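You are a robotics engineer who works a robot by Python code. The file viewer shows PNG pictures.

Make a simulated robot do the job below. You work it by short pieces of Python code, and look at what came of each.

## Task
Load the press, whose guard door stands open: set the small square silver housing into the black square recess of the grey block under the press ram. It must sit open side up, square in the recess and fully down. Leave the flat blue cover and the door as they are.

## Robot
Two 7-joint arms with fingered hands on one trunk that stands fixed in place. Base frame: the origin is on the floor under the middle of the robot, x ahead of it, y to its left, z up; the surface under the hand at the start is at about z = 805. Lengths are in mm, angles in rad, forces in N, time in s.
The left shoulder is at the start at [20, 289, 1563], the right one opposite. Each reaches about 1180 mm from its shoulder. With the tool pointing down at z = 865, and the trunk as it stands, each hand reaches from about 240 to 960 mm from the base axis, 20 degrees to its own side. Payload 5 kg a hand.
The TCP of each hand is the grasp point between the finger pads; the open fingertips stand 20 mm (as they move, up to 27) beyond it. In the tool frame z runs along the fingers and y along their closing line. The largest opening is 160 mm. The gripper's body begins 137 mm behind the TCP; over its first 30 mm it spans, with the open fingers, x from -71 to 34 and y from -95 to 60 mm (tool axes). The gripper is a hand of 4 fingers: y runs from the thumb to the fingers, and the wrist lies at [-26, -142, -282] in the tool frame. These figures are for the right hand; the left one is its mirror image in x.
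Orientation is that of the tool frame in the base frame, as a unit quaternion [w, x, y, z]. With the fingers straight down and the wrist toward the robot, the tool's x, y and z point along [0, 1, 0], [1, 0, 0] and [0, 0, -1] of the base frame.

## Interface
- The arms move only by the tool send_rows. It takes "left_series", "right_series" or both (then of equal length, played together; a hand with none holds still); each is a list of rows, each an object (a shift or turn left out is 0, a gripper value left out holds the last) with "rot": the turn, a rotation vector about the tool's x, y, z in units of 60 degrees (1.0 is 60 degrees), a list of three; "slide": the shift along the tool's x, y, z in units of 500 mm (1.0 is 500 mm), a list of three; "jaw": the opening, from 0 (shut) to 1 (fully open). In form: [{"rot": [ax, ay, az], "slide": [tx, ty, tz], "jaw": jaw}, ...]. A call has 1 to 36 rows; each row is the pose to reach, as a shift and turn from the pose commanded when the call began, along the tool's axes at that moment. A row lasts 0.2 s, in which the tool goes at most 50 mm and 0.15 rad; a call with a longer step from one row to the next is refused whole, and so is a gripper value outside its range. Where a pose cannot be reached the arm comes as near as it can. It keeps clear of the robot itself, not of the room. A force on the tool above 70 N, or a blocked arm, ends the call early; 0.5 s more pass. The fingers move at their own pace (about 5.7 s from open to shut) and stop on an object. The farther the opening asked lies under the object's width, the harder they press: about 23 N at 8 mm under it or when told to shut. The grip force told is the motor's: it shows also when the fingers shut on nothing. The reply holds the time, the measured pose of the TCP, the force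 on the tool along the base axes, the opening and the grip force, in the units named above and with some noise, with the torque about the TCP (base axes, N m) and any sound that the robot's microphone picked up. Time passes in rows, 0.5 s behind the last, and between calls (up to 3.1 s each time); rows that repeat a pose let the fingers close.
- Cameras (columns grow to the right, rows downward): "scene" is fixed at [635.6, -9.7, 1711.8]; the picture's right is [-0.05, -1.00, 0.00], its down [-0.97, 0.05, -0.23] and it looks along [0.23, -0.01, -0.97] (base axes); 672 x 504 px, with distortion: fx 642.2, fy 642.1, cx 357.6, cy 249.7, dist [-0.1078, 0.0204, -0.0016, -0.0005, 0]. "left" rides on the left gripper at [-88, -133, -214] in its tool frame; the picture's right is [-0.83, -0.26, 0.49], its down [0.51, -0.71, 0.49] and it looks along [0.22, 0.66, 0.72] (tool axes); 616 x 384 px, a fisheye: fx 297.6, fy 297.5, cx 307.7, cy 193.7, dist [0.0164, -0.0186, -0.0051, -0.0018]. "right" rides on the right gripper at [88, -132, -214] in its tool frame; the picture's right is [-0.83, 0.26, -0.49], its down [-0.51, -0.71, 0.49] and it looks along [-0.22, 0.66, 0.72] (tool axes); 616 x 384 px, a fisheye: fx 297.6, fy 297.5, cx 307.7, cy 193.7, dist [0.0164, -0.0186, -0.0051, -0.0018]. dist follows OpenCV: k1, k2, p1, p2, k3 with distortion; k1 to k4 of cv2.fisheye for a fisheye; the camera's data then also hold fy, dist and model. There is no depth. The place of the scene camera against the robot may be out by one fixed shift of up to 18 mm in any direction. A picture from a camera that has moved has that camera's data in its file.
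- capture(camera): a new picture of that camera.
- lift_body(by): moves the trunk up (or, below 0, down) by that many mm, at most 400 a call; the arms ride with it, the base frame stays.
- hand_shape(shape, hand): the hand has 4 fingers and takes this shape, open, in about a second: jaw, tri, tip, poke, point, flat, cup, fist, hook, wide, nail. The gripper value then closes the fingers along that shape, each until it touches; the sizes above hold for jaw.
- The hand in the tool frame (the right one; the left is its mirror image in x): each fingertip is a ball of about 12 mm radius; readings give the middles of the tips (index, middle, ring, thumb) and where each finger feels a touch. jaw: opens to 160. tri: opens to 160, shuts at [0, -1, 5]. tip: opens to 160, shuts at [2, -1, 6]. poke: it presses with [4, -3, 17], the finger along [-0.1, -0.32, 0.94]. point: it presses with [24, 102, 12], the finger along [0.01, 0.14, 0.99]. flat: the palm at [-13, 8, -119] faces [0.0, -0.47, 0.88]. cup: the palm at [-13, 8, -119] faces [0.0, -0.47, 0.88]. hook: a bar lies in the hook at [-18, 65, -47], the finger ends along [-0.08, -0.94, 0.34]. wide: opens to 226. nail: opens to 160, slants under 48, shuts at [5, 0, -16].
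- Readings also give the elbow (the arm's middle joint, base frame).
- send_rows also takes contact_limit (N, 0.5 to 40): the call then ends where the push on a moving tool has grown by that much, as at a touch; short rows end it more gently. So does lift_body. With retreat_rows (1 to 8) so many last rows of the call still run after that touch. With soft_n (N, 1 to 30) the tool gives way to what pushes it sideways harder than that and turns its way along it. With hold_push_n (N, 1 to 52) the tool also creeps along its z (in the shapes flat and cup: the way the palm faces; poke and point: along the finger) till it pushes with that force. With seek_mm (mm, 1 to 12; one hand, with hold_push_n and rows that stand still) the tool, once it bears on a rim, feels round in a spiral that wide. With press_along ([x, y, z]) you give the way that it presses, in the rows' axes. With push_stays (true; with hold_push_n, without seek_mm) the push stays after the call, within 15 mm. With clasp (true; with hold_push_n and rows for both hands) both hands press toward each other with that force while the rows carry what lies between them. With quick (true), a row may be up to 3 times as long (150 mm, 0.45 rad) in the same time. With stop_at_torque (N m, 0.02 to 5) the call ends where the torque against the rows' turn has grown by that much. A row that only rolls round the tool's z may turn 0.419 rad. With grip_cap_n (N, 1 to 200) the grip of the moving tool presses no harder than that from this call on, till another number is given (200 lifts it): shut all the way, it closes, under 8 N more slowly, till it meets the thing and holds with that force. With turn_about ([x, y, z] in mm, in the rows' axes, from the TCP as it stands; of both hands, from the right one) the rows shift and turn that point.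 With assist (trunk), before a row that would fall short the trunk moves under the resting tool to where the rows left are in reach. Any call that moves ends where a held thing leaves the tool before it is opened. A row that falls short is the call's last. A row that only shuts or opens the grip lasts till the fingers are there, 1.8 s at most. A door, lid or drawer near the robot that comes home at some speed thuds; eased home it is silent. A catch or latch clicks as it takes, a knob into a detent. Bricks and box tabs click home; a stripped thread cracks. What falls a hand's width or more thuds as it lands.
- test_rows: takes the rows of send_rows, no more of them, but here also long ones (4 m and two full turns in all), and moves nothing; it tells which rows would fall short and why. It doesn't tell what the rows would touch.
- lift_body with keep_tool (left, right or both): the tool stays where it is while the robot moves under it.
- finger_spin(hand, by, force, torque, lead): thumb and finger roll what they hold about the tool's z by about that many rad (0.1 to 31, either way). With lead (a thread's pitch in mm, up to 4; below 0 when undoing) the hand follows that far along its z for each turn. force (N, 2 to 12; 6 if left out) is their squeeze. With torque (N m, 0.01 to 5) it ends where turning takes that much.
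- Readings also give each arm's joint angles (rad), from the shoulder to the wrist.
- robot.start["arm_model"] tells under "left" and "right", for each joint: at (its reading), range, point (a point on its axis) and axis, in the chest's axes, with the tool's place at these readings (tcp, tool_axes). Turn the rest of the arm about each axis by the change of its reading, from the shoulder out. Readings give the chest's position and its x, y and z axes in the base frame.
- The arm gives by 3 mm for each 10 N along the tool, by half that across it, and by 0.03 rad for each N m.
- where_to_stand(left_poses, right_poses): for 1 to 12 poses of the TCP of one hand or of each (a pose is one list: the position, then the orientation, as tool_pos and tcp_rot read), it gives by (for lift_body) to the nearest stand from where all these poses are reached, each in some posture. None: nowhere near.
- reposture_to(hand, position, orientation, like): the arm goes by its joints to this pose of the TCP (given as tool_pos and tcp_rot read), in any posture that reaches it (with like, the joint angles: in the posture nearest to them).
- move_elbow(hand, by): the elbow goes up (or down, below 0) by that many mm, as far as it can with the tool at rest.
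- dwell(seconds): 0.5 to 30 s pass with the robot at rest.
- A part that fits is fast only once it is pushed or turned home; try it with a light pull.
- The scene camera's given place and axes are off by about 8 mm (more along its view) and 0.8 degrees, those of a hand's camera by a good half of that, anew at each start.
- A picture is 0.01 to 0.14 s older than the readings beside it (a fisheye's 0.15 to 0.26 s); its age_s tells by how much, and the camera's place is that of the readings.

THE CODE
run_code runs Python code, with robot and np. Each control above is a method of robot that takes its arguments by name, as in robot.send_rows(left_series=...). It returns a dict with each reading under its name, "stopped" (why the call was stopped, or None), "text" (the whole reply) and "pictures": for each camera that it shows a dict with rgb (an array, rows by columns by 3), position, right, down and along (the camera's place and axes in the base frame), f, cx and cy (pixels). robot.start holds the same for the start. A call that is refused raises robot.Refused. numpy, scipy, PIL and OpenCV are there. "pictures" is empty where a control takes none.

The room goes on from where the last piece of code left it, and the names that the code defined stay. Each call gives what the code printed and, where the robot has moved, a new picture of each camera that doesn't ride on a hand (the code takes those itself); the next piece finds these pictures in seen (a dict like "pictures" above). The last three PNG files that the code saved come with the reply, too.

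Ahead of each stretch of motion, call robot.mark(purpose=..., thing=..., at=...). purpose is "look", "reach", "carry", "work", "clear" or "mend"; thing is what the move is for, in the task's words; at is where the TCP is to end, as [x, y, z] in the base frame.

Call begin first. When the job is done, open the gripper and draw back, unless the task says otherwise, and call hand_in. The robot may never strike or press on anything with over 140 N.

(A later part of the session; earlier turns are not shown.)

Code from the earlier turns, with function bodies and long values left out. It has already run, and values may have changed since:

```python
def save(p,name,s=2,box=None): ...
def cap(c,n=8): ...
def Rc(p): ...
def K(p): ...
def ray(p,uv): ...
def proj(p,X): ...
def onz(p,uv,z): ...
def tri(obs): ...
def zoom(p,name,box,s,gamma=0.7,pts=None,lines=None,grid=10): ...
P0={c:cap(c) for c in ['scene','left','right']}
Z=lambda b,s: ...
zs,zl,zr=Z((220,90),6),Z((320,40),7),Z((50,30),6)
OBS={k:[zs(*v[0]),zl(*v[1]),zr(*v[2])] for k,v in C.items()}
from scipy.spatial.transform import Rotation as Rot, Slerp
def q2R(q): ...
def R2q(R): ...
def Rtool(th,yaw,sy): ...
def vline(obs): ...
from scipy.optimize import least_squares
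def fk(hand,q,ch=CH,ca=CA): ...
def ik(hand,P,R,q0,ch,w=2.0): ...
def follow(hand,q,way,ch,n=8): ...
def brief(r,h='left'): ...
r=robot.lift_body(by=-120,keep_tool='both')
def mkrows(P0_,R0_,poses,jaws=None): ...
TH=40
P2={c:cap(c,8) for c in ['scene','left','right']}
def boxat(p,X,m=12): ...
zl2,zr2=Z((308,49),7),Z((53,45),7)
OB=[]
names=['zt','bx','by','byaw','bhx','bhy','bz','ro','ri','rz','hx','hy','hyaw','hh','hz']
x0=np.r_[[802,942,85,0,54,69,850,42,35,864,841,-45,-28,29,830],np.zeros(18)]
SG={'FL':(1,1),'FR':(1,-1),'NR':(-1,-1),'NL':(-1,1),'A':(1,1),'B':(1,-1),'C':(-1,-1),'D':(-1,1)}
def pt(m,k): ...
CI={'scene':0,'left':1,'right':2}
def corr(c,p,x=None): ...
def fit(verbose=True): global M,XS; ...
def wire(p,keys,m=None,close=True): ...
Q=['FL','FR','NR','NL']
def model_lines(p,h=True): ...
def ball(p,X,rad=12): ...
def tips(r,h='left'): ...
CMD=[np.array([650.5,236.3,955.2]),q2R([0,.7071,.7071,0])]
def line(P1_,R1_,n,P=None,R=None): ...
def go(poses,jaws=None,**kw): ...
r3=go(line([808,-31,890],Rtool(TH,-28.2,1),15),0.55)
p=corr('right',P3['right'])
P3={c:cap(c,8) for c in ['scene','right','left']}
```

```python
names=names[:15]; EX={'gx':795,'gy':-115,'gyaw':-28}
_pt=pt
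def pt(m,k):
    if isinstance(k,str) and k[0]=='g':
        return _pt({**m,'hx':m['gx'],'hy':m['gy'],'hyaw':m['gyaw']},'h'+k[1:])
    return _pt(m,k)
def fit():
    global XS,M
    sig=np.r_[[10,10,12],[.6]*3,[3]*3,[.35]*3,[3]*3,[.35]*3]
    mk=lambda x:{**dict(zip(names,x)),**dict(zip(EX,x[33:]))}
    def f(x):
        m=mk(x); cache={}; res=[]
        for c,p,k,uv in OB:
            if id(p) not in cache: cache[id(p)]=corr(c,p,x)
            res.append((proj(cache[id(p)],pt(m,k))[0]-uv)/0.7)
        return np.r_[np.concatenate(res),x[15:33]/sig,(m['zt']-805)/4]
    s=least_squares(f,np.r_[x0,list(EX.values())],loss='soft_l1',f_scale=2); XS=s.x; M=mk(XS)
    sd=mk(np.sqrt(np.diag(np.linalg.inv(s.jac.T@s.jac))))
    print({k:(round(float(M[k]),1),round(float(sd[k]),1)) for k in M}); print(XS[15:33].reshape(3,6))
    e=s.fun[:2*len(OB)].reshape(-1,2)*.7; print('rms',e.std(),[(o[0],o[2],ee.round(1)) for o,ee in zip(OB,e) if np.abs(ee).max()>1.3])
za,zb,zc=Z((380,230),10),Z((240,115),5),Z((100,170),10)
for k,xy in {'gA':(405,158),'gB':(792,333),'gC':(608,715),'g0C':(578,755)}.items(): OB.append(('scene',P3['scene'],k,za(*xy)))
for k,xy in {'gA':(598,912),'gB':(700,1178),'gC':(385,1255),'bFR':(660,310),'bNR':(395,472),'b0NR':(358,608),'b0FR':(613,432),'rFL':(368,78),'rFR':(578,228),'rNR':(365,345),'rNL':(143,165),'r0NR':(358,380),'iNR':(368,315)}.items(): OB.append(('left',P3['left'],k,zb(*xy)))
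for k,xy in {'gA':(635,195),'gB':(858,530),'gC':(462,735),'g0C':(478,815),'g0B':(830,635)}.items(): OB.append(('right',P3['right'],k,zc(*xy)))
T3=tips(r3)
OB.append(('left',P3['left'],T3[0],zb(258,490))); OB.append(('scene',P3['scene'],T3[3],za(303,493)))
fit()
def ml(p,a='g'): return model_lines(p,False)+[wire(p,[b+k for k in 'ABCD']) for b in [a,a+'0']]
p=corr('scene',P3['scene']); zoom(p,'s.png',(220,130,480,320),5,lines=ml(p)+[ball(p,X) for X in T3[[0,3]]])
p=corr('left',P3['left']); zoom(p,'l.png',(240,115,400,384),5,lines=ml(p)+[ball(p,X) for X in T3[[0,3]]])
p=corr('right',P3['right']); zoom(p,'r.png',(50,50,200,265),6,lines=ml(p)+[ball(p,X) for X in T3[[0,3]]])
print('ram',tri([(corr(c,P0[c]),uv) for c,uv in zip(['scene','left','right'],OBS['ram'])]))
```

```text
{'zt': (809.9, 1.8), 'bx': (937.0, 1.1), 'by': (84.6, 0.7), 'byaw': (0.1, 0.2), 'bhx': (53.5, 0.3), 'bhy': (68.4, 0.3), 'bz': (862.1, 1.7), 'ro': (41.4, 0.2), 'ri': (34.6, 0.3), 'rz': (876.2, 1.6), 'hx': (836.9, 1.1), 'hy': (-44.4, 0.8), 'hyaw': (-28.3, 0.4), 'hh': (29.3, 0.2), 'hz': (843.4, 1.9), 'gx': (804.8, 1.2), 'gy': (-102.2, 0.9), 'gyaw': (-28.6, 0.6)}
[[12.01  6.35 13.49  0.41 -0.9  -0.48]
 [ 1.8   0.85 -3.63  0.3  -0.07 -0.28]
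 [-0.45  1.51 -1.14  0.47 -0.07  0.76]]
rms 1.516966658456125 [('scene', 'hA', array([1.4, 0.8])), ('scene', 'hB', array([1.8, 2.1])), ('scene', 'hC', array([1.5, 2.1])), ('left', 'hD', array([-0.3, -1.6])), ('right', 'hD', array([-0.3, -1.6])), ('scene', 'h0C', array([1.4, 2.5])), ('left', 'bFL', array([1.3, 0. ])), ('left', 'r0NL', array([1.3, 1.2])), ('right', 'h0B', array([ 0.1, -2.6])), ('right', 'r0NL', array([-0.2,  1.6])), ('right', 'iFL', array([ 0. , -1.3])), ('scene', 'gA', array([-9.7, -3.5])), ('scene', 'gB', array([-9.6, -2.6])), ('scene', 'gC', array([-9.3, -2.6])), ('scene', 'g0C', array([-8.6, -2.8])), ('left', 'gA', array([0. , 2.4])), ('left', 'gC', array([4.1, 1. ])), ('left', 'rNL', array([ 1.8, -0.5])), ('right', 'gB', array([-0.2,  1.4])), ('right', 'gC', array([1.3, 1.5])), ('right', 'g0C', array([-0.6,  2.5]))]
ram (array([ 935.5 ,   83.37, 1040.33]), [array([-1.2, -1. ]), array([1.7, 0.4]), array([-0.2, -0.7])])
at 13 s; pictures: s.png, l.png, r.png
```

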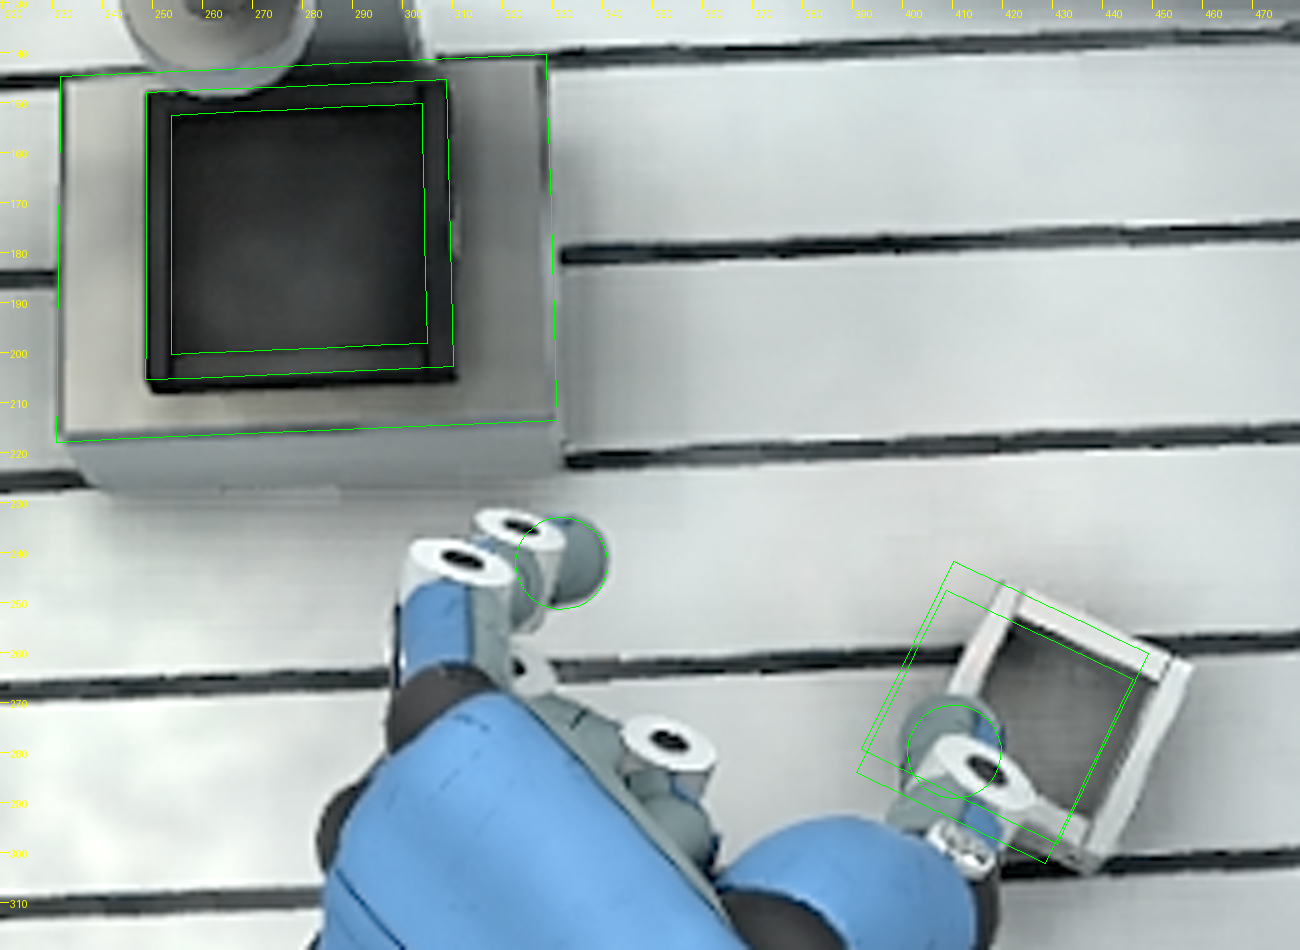

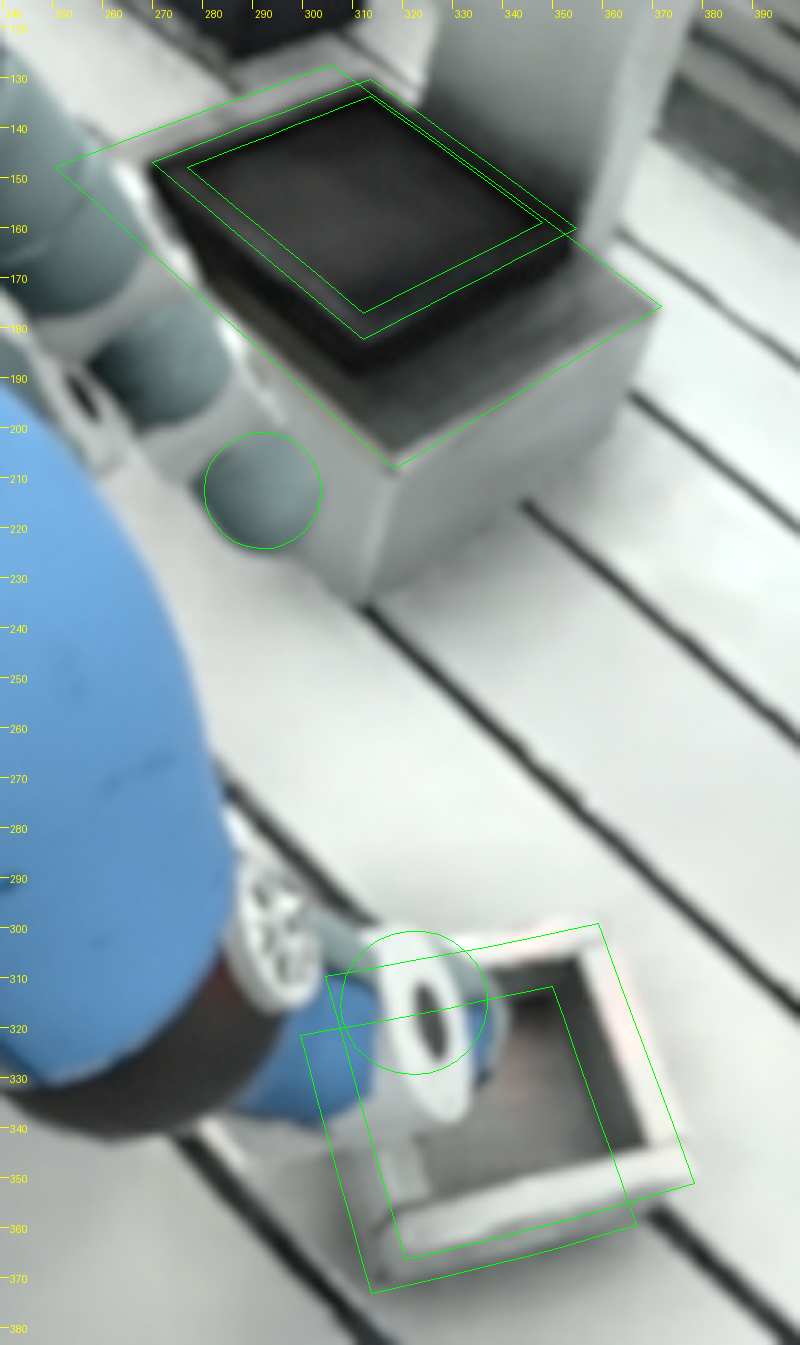

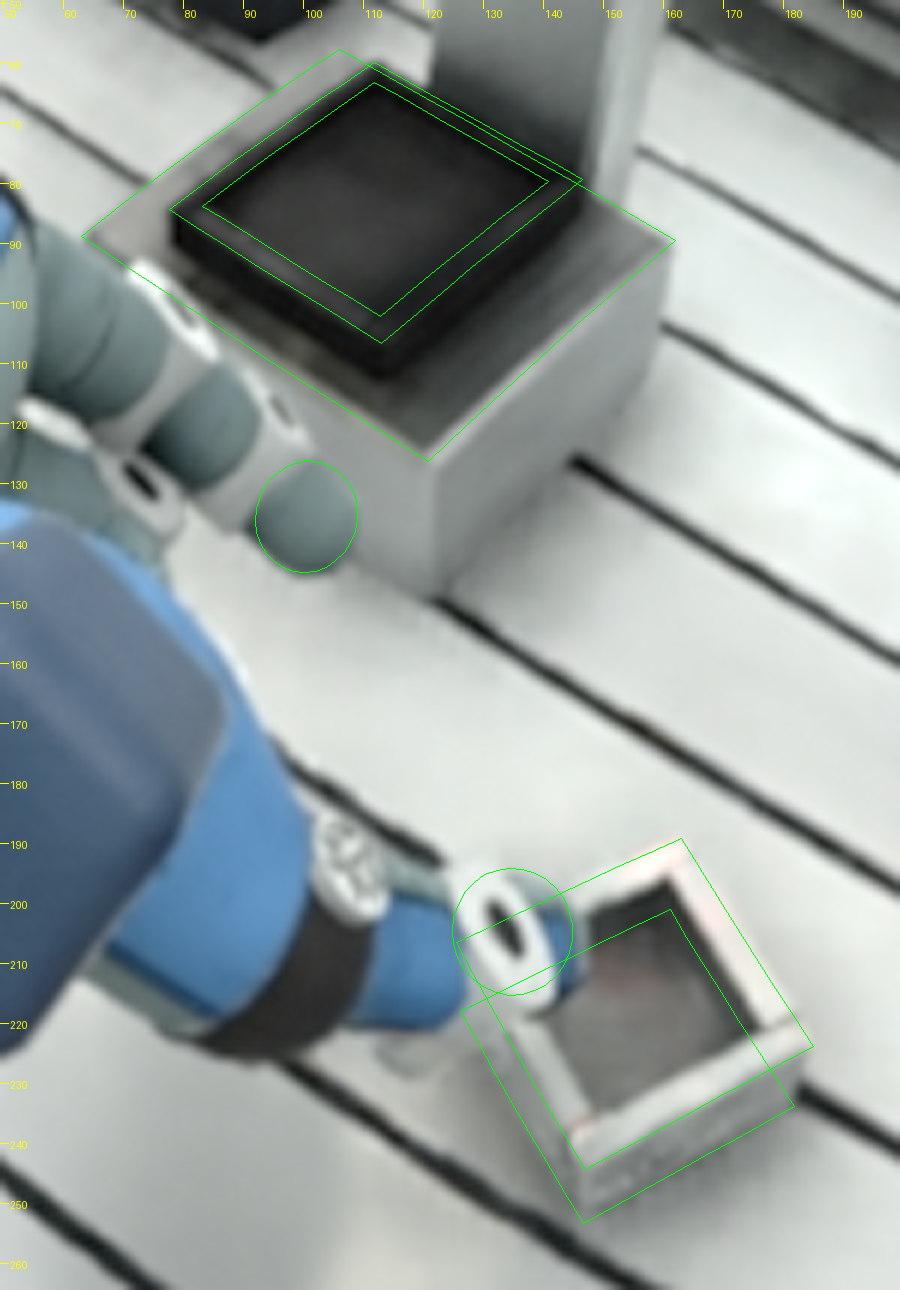

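```python
print([P3[c]['age_s'] for c in P3])
r4=robot.dwell(seconds=1.0); brief(r4); print([k for k in r4 if k not in r3])
P4={c:cap(c,8) for c in ['scene','right','left']}
zoom(P4['scene'],'s.png',(380,230,500,340),9)
zoom(P4['left'],'l.png',(280,270,420,384),8)
zoom(P4['right'],'r.png',(100,170,230,290),8)
```

```text
[0.101, 0.213, 0.232]
t 13.6 stop None pos [807.4, -31.7, 889.6] q [0.331, 0.228, 0.912, -0.083] F [-0.1, 0.0, -0.4] M [0.0, 0.03, 0.0] open 86.6 grip 0.1
  tips [[-0.3, 55.5, 6.4], [15.5, -6.8, -74.3], [45.0, -11.2, -87.4], [-0.1, -57.8, 4.8]] joints [1.827, -0.206, 0.597, 1.484, 1.035, 1.093, 0.223] elbows [445.4, 180.4, 1413.5] [373.8, -267.9, 1606.9] right [777.8, -266.3, 987.1] chest [11.9, -2.0, 1333.4]
['left_mean force', 'right_mean force']
at 14 s; pictures: scene, s.png, l.png, r.png
```

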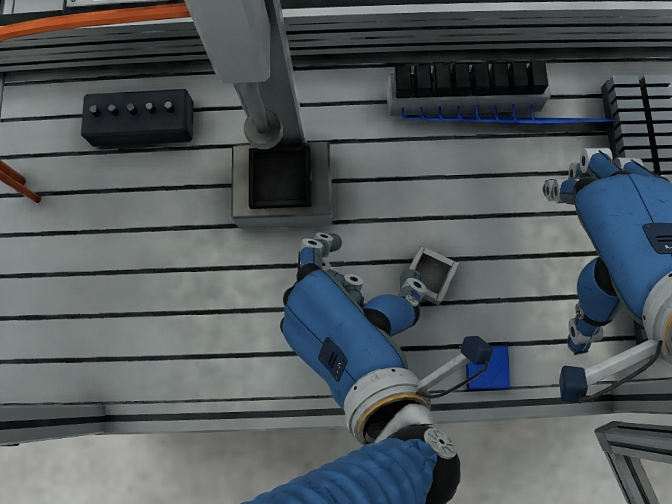

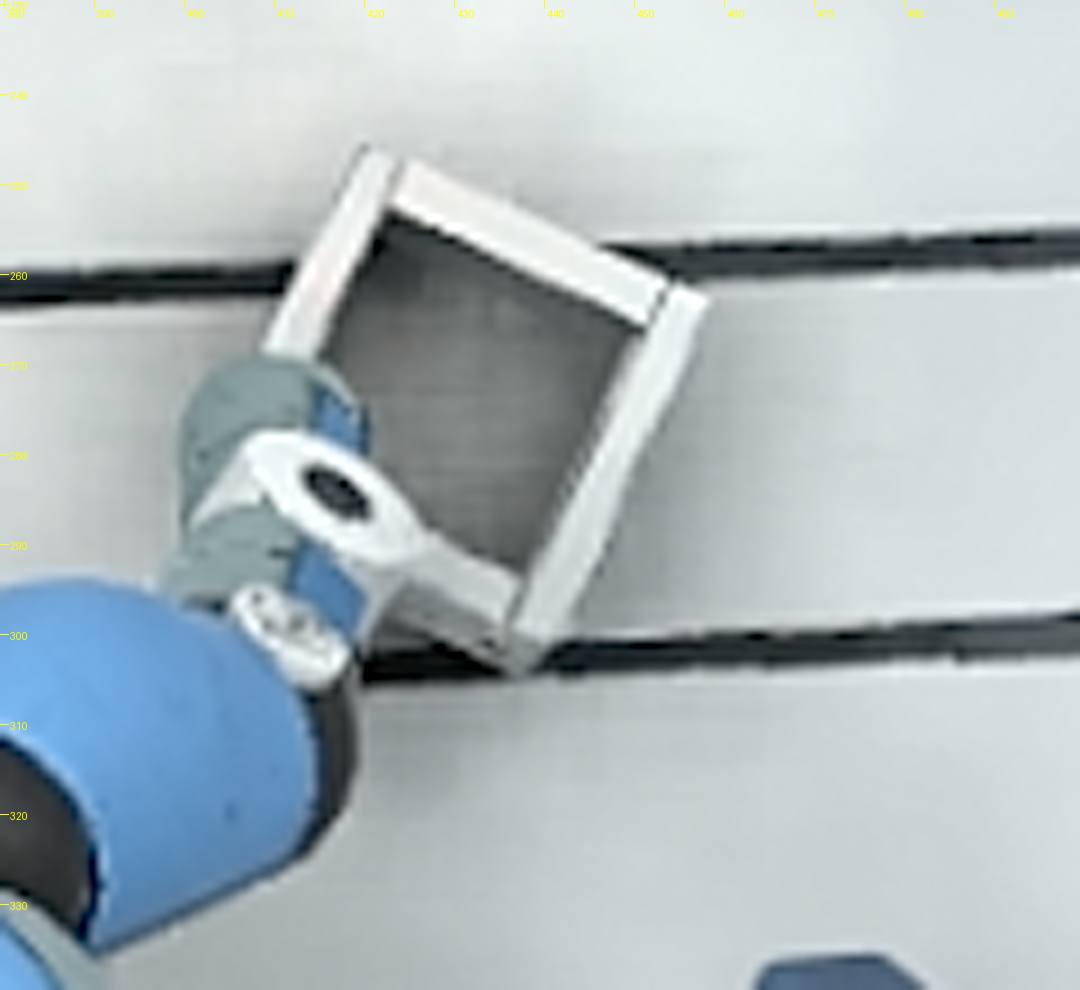

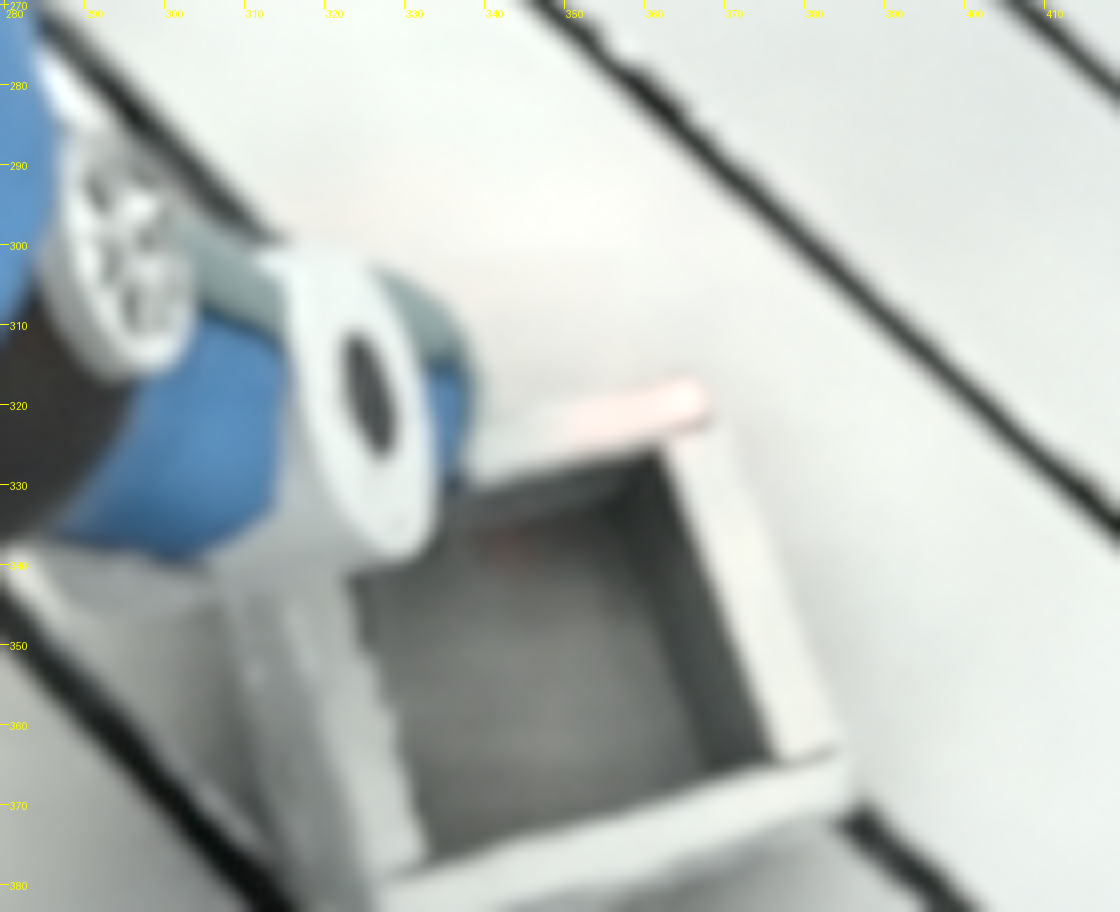

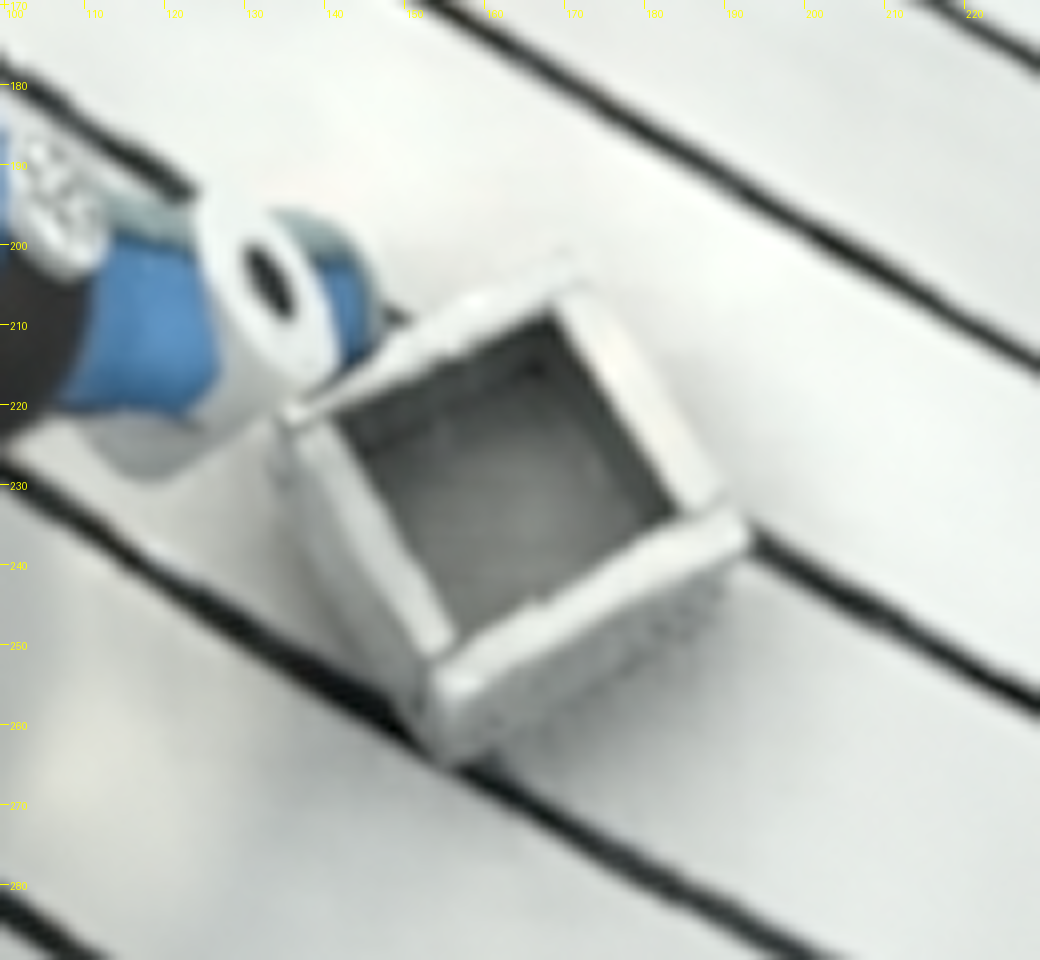

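```python
OB=[o for o in OB if not (isinstance(o[2],str) and o[2][0]=='g' and o[0]!='scene')]
zb,zc=Z((280,270),8),Z((100,170),8)
for k,xy in {'gA':(702,370),'gB':(858,797)}.items(): OB.append(('left',P4['left'],k,zb(*xy)))
for k,xy in {'gA':(568,250),'gB':(755,542),'gC':(447,708),'gD':(278,405),'g0C':(445,772)}.items(): OB.append(('right',P4['right'],k,zc(*xy)))
OB.append(('scene',P3['scene'],T3[0],Z((220,130),5)(562,563)))
OB.append(('right',P3['right'],T3[0],Z((50,50),6)(305,518)))
fit()
T4=tips(r4)
p=corr('scene',P4['scene']); zoom(p,'s.png',(220,130,480,320),5,lines=ml(p)+[ball(p,X) for X in T4[[0,3]]])
print('door',onz(p,[(597,430),(625,504)],815),'posts',onz(p,[(105,405),(105,432),(612,385),(612,410)],815))
p=corr('left',P4['left']); zoom(p,'l.png',(240,115,400,384),5,lines=ml(p)+[ball(p,X) for X in T4[[0,3]]])
p=corr('right',P4['right']); zoom(p,'r.png',(50,50,210,275),6,lines=ml(p)+[ball(p,X) for X in T4[[0,3]]])
print('ram',tri([(corr(c,P0[c]),uv) for c,uv in zip(['scene','left','right'],OBS['ram'])]))
Rg=Rtool(TH,M['gyaw'],1); G=np.array([M['gx'],M['gy'],M['hz']-6.5])-Rg@np.array([0,-1,6]); print(G)
print(robot.test_rows(left_series=mkrows(CMD[0],CMD[1],[(G+[-12,6,40],Rg),(G,Rg)]))['text'])
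ch=np.array(r4['chest position'])
for tgt in ([778,-265,1100],[820,-265,1100],[850,-255,1090]):
    o=follow('right',np.array(r4['right_joint angles']),[(tgt,q2R(r4['right_tcp_rot']))],ch+[8,0,-5]); print(tgt,o[0][0],o[0][2][3],o[0][2][5])
```

```text
{'zt': (807.4, 1.5), 'bx': (938.3, 0.9), 'by': (85.5, 0.6), 'byaw': (0.1, 0.2), 'bhx': (53.6, 0.3), 'bhy': (68.4, 0.3), 'bz': (860.1, 1.4), 'ro': (41.5, 0.2), 'ri': (34.8, 0.3), 'rz': (874.2, 1.4), 'hx': (838.8, 0.9), 'hy': (-43.8, 0.6), 'hyaw': (-28.1, 0.4), 'hh': (29.2, 0.2), 'hz': (840.5, 1.6), 'gx': (799.0, 0.9), 'gy': (-118.8, 0.8), 'gyaw': (-28.7, 0.5)}
[[ 0.22  0.3  -1.55 -0.04 -0.08 -0.46]
 [ 0.08  0.89  1.38  0.31  0.18 -0.22]
 [-2.24 -1.98  2.75  0.41 -0.09  0.39]]
rms 0.5669203997656546 [('left', 'hD', array([-0.1, -1.5])), ('right', 'b0NR', array([-0. ,  1.5])), ('right', 'h0B', array([ 0.2, -1.8])), ('right', 'r0NL', array([-0.3,  1.4])), ('right', 'iFL', array([ 0.2, -1.8])), ('left', 'rNL', array([ 1.4, -0.5]))]
door [[ 572.73 -338.7   815.  ]
 [ 471.13 -368.32  815.  ]] posts [[ 634.98  340.95  815.  ]
 [ 598.15  340.06  815.  ]
 [ 632.76 -366.79  815.  ]
 [ 598.48 -362.99  815.  ]]
ram (array([ 939.04,   85.71, 1036.87]), [array([0.1, 0.1]), array([0.7, 0.7]), array([ 0.3, -1.1])])
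[ 796.09 -116.1   838.59]
every row is in reach
left fingertips at the last pose, as now bent (base frame): [[825.0, -69.0, 834.0], [740.0, -92.0, 885.0], [710.0, -82.0, 877.0], [770.0, -168.0, 835.0]]
[778, -265, 1100] [ 2.48  0.06  0.05  1.73 -0.55 -0.13  0.51] [ 329.17 -314.   1659.35] [ 636.33 -291.02 1382.31]
[820, -265, 1100] [ 2.4   0.09  0.09  1.58 -0.56 -0.21  0.48] [ 352.25 -326.49 1635.38] [ 678.33 -291.02 1382.31]
[850, -255, 1090] [ 2.33  0.08  0.12  1.48 -0.55 -0.25  0.47] [ 373.06 -323.21 1611.98] [ 708.33 -281.02 1372.31]
at 14 s; pictures: scene, s.png, l.png, r.png
```

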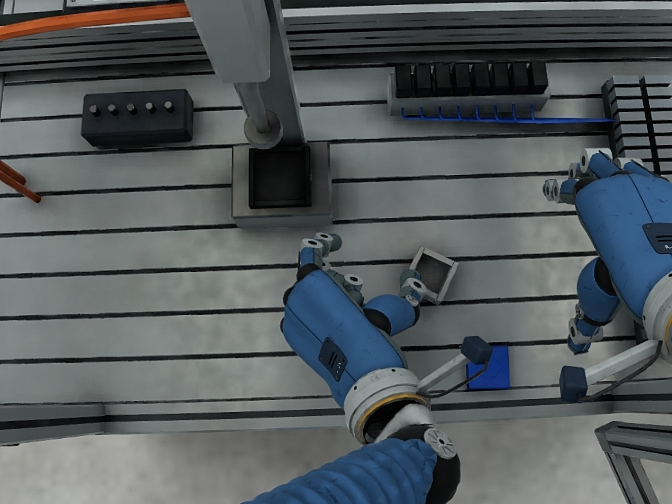

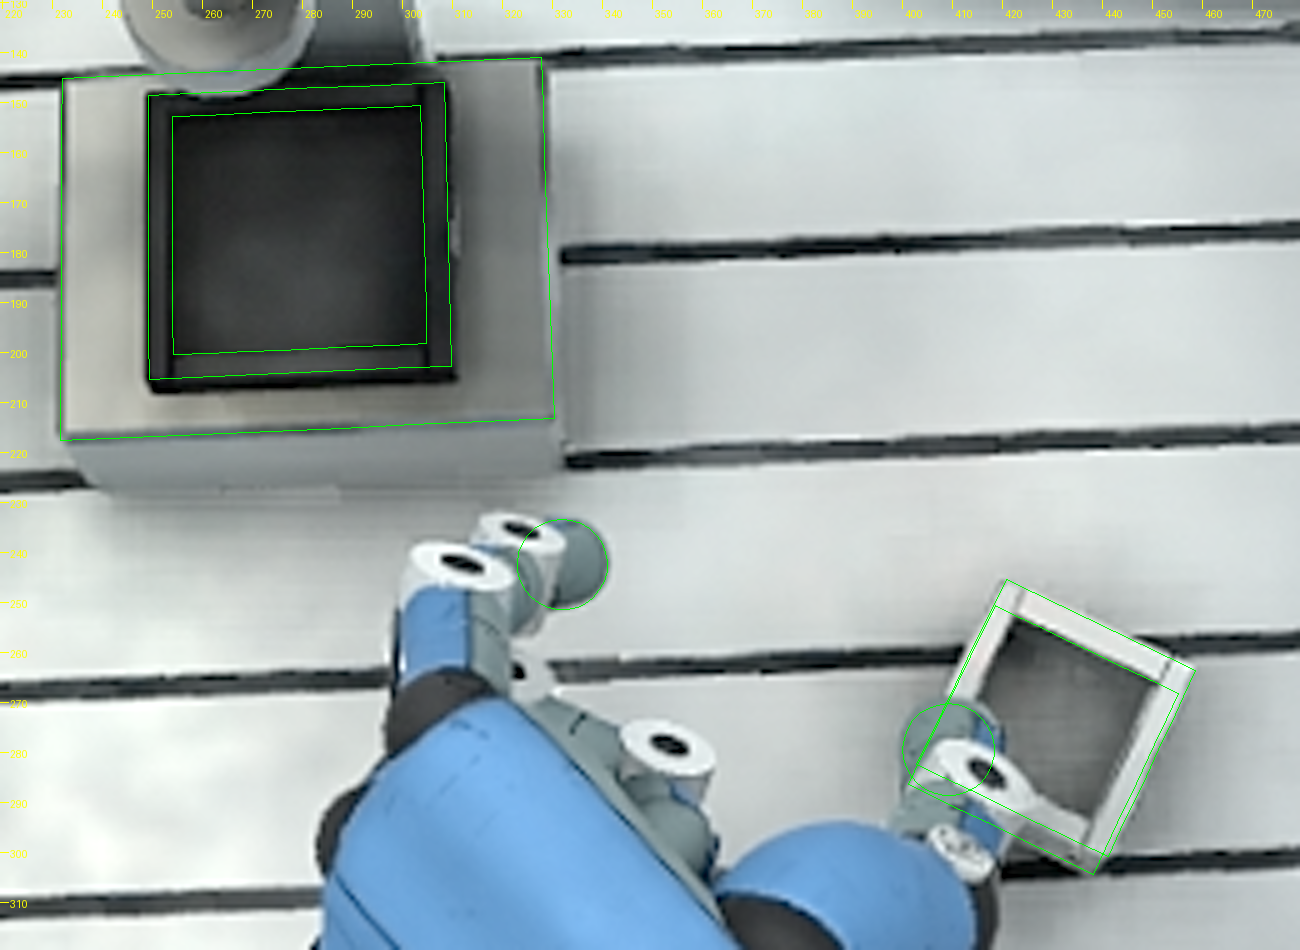

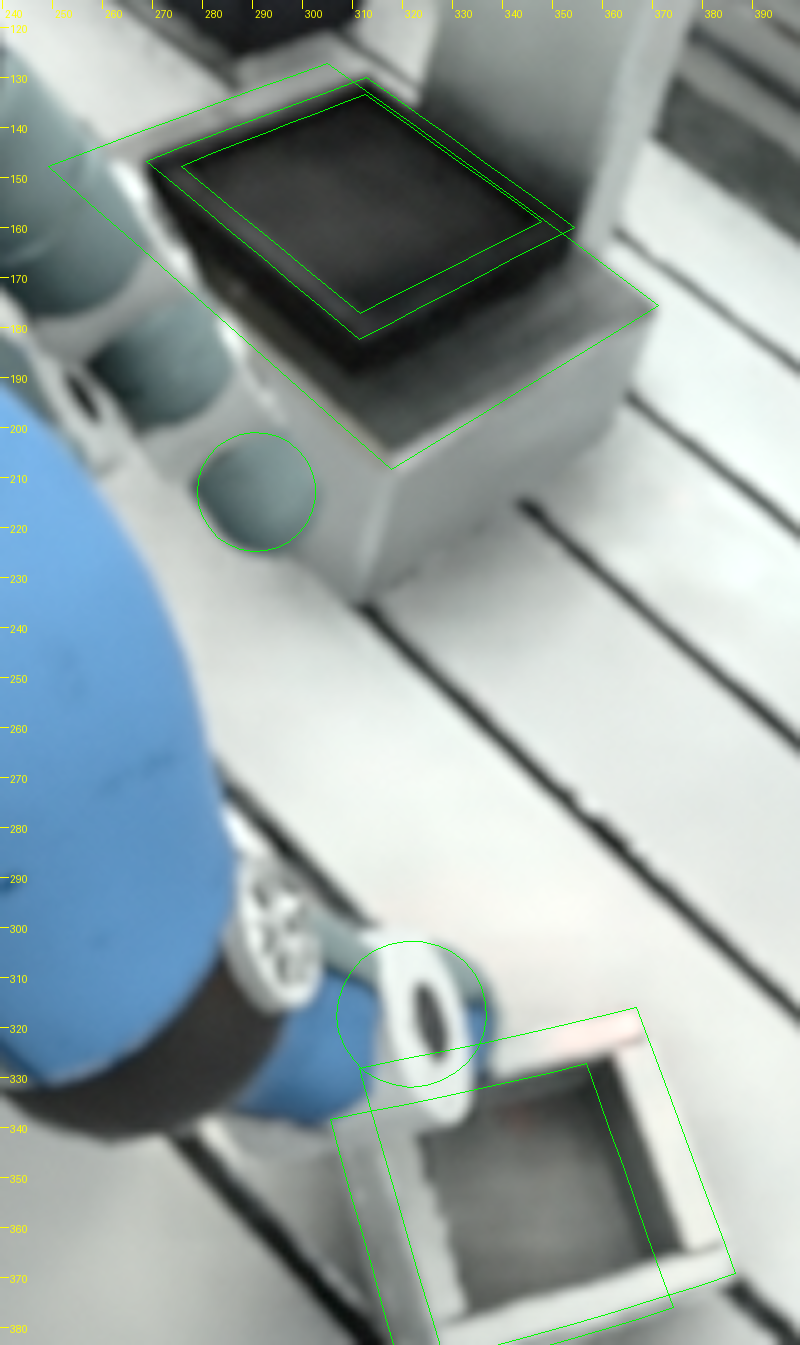

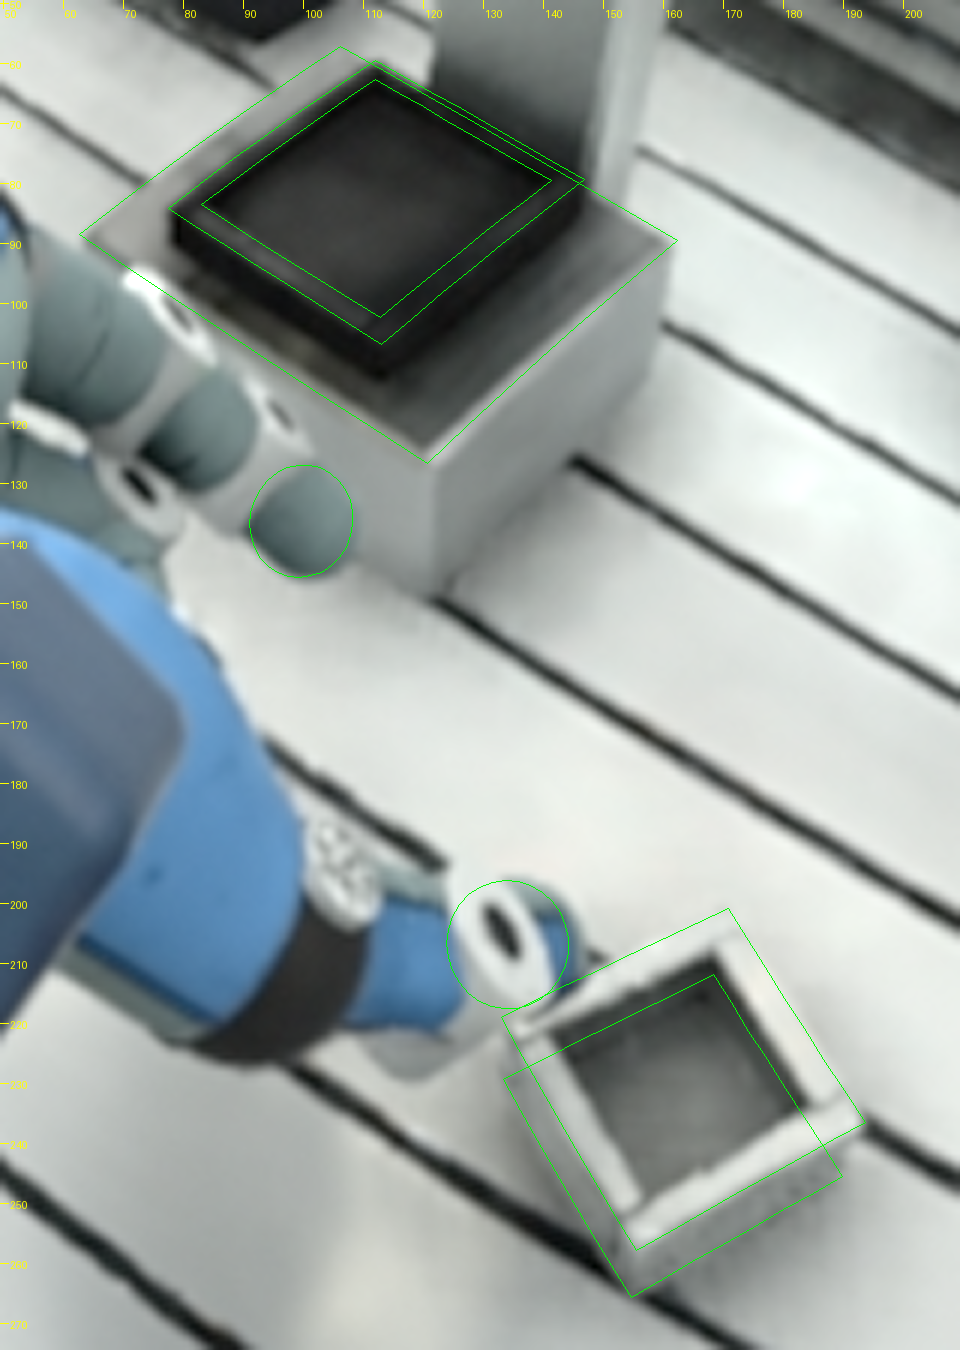

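```python
from scipy.special import comb
def bez(ctrl,R1_,n,rot_end=1.0):
    ctrl=np.array([CMD[0]]+[np.array(c,float) for c in ctrl]); k=len(ctrl)-1
    t=np.linspace(0,1,400); B=np.array([comb(k,i)*t**i*(1-t)**(k-i) for i in range(k+1)]).T@ctrl
    L_=np.r_[0,np.cumsum(np.linalg.norm(np.diff(B,axis=0),axis=1))]; L_/=L_[-1]
    u=np.linspace(0,1,n+1)[1:]; s=3*u**2-2*u**3; sl=Slerp([0,1],Rot.from_matrix([CMD[1],R1_]))
    return [(np.array([np.interp(a,L_,B[:,j]) for j in range(3)]),sl(min(1,a/rot_end)).as_matrix()) for a in s]
TH=48
Rg=Rtool(TH,-28.4,1); G=np.array([M['gx'],M['gy'],M['hz']-6.5])-Rg@np.array([0,-1,6]); print(G)
path=bez([G+[-3,8,42],G+[-4,0,42],G],Rg,10,0.8)
for P,R in path: print(P,'thumb',P+R@[0,-58,5])
robot.mark(purpose='reach',thing='small square silver housing',at=[float(v) for v in G])
r5=go(path,0.52)
P5={c:cap(c,8) for c in ['scene','right','left']}
T5=tips(r5); print(T5)
def show(PP,r,X,m=25,a='g',s=None,over=True):
    T=tips(r)
    for c in PP:
        p=corr(c,PP[c]); b=boxat(p,X,m); sc=s or int(1100/max(b[2]-b[0],b[3]-b[1])); print(c,b,sc)
        zoom(p,c[0]+'.png',b,sc,gamma=.6,lines=(ml(p,a)+[ball(p,Y) for Y in T[[0,3]]]) if over else None)
show(P5,r5,[pt(M,'g'+k) for k in 'ABCD']+[T5[0],T5[3]])
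```

```text
[ 795.55 -115.83  838.01]
[807.36 -34.18 889.59] thumb [782.79 -86.82 885.77]
[805.63 -42.83 888.46] thumb [781.09 -95.48 884.69]
[803.09 -55.57 886.78] thumb [ 778.59 -108.24  883.07]
[800.06 -71.01 884.52] thumb [ 775.61 -123.72  880.9 ]
[796.91 -87.72 881.27] thumb [ 772.5  -140.45  877.74]
[ 794.28 -103.62  875.18] thumb [ 769.92 -156.38  871.74]
[ 793.62 -113.21  862.95] thumb [ 769.3  -166.    859.59]
[ 794.45 -115.48  850.11] thumb [ 770.13 -168.27  846.77]
[ 795.24 -115.81  841.27] thumb [ 770.92 -168.6   837.92]
[ 795.55 -115.83  838.01] thumb [ 771.23 -168.62  834.66]
t 17.0 stop None pos [794.4, -116.4, 837.8] q [0.394, 0.225, 0.886, -0.099] F [-0.5, 0.7, 0.5] M [-0.04, 0.03, -0.01] open 82.1 grip 0.0
  tips [[-0.8, 53.3, 5.6], [16.2, -5.8, -73.6], [45.0, -11.2, -87.4], [0.6, -55.8, 5.1]] joints [1.536, -0.22, 0.78, 1.306, 0.737, 1.314, 0.251] elbows [450.0, 168.4, 1293.6] [373.8, -267.9, 1606.9] right [777.5, -266.3, 987.4] chest [11.7, -2.3, 1333.1]
  err [-1.15 -0.57 -0.21] [ 0.13  0.02 -0.05]
[[ 823.92  -71.77  834.74]
 [ 734.03  -90.36  875.09]
 [ 705.49  -81.02  862.95]
 [ 770.8  -167.07  833.83]]
scene (370, 220, 491, 325) 9
right (108, 172, 218, 291) 9
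left (247, 190, 374, 341) 7
at 17 s; pictures: scene, s.png, r.png, l.png
```

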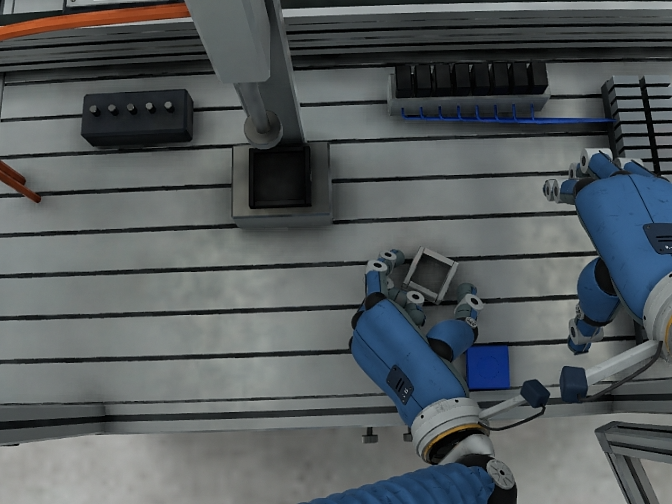

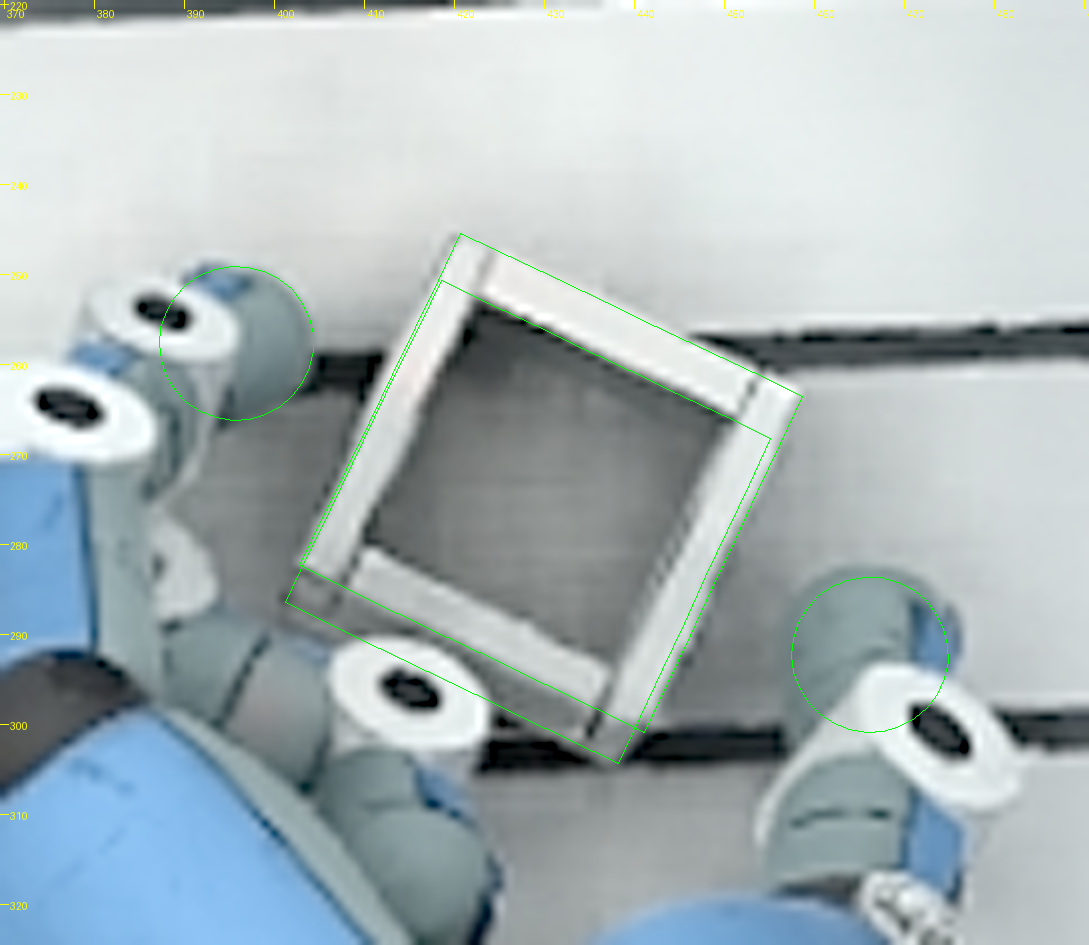

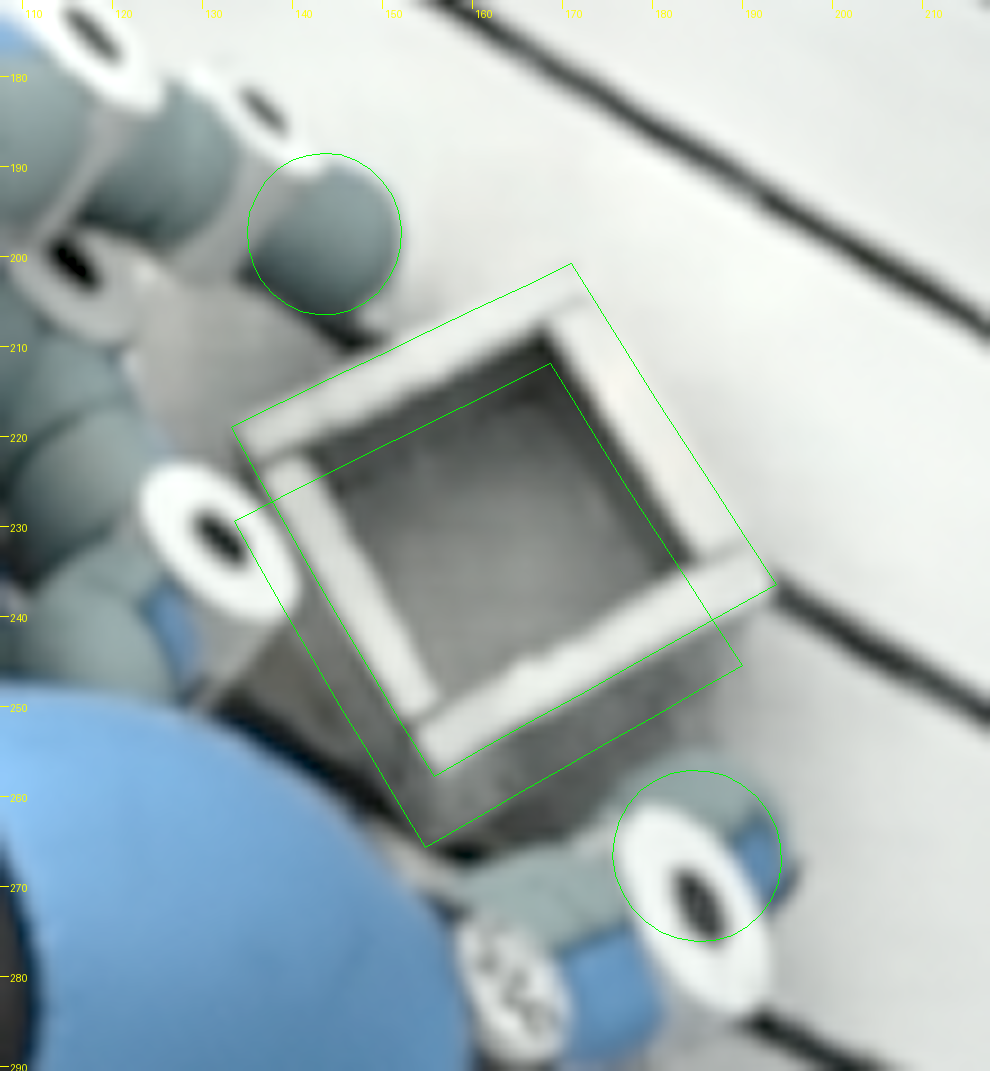

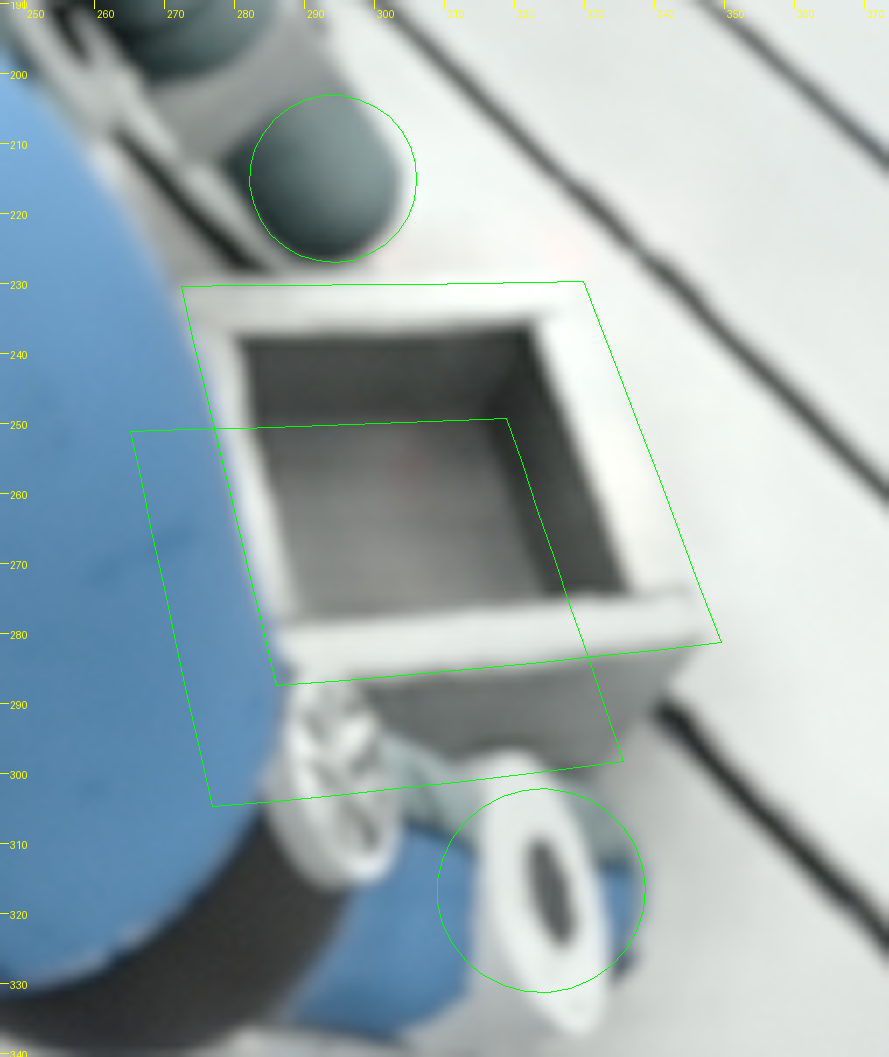

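```python
robot.mark(purpose='reach',thing='small square silver housing',at=[float(v) for v in G])
r6=go([(CMD[0],CMD[1])],0.28,grip_cap_n=16)
print(r6['text'])
P6={c:cap(c,8) for c in ['scene','right','left']}
T6=tips(r6); print(T6)
show(P6,r6,[pt(M,'g'+k) for k in 'ABCD']+[T5[0],T5[3]])
```

```text
t 18.4 stop None pos [794.6, -116.4, 837.6] q [0.394, 0.225, 0.886, -0.098] F [-0.6, 0.4, -0.1] M [0.06, 0.0, 0.02] open 52.1 grip 16.0
  tips [[-1.7, 37.3, 6.7], [15.9, -6.7, -84.6], [44.1, -9.6, -96.1], [0.1, -42.6, 4.8]] joints [1.534, -0.222, 0.78, 1.306, 0.738, 1.316, 0.25] elbows [451.1, 165.9, 1293.7] [373.8, -267.9, 1606.9] right [777.5, -266.5, 987.4] chest [12.4, -2.9, 1332.8]
  err [-0.95 -0.57 -0.41] [ 0.23 -0.01 -0.01]
t: 18.4
left_tool_pos: [794.6, -116.4, 837.6]
left_tcp_rot: [0.394, 0.225, 0.886, -0.098]
left_contact_force: [-0.6, 0.4, -0.1]
left_mean force: [0.15, 0.44, 0.13]
left_moment: [0.06, 0.0, 0.02]
left_opening: 52.1
left_grasp_force: 16.0
left_shape: tip
left_fingertips: [[-1.7, 37.3, 6.7], [15.9, -6.7, -84.6], [44.1, -9.6, -96.1], [0.1, -42.6, 4.8]]
left_touch: [[-1.1, 29.4, 7.2], -, -, [-0.5, -30.8, 4.8]]
left_joint angles: [1.534, -0.222, 0.78, 1.306, 0.738, 1.316, 0.25]
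left_elbow: [451.1, 165.9, 1293.7]
right_tool_pos: [777.5, -266.5, 987.4]
right_tcp_rot: [-0.001, 0.708, 0.706, -0.001]
right_contact_force: [-1.3, 0.9, 0.2]
right_mean force: [0.03, 0.1, -0.13]
right_moment: [0.02, -0.02, -0.01]
right_opening: 159.9
right_grasp_force: 0.1
right_shape: jaw
right_fingertips: [[10.9, 90.6, 4.8], [-18.9, 91.5, 5.4], [-48.8, 93.1, -0.6], [0.1, -93.4, 2.7]]
right_joint angles: [2.306, -0.052, -0.051, 1.744, -0.525, 0.105, 0.571]
right_elbow: [373.8, -267.9, 1606.9]
left joints allow a turn about the tool's z of: [4.363, -3.84]
trunk travel left (down, up): [-335.0, 355.0]
chest position: [12.4, -2.9, 1332.8]
chest axes: [[1.0, 0.0, -0.0087], [0.0, 1.0, 0.0019], [0.0087, -0.0019, 1.0]]
[[ 817.72  -86.49  834.5 ]
 [ 726.75  -87.51  882.5 ]
 [ 701.25  -76.96  869.28]
 [ 777.41 -155.52  834.15]]
scene (370, 220, 491, 325) 9
right (108, 172, 218, 291) 9
left (247, 190, 374, 341) 7
at 18 s; pictures: scene, s.png, r.png, l.png
```

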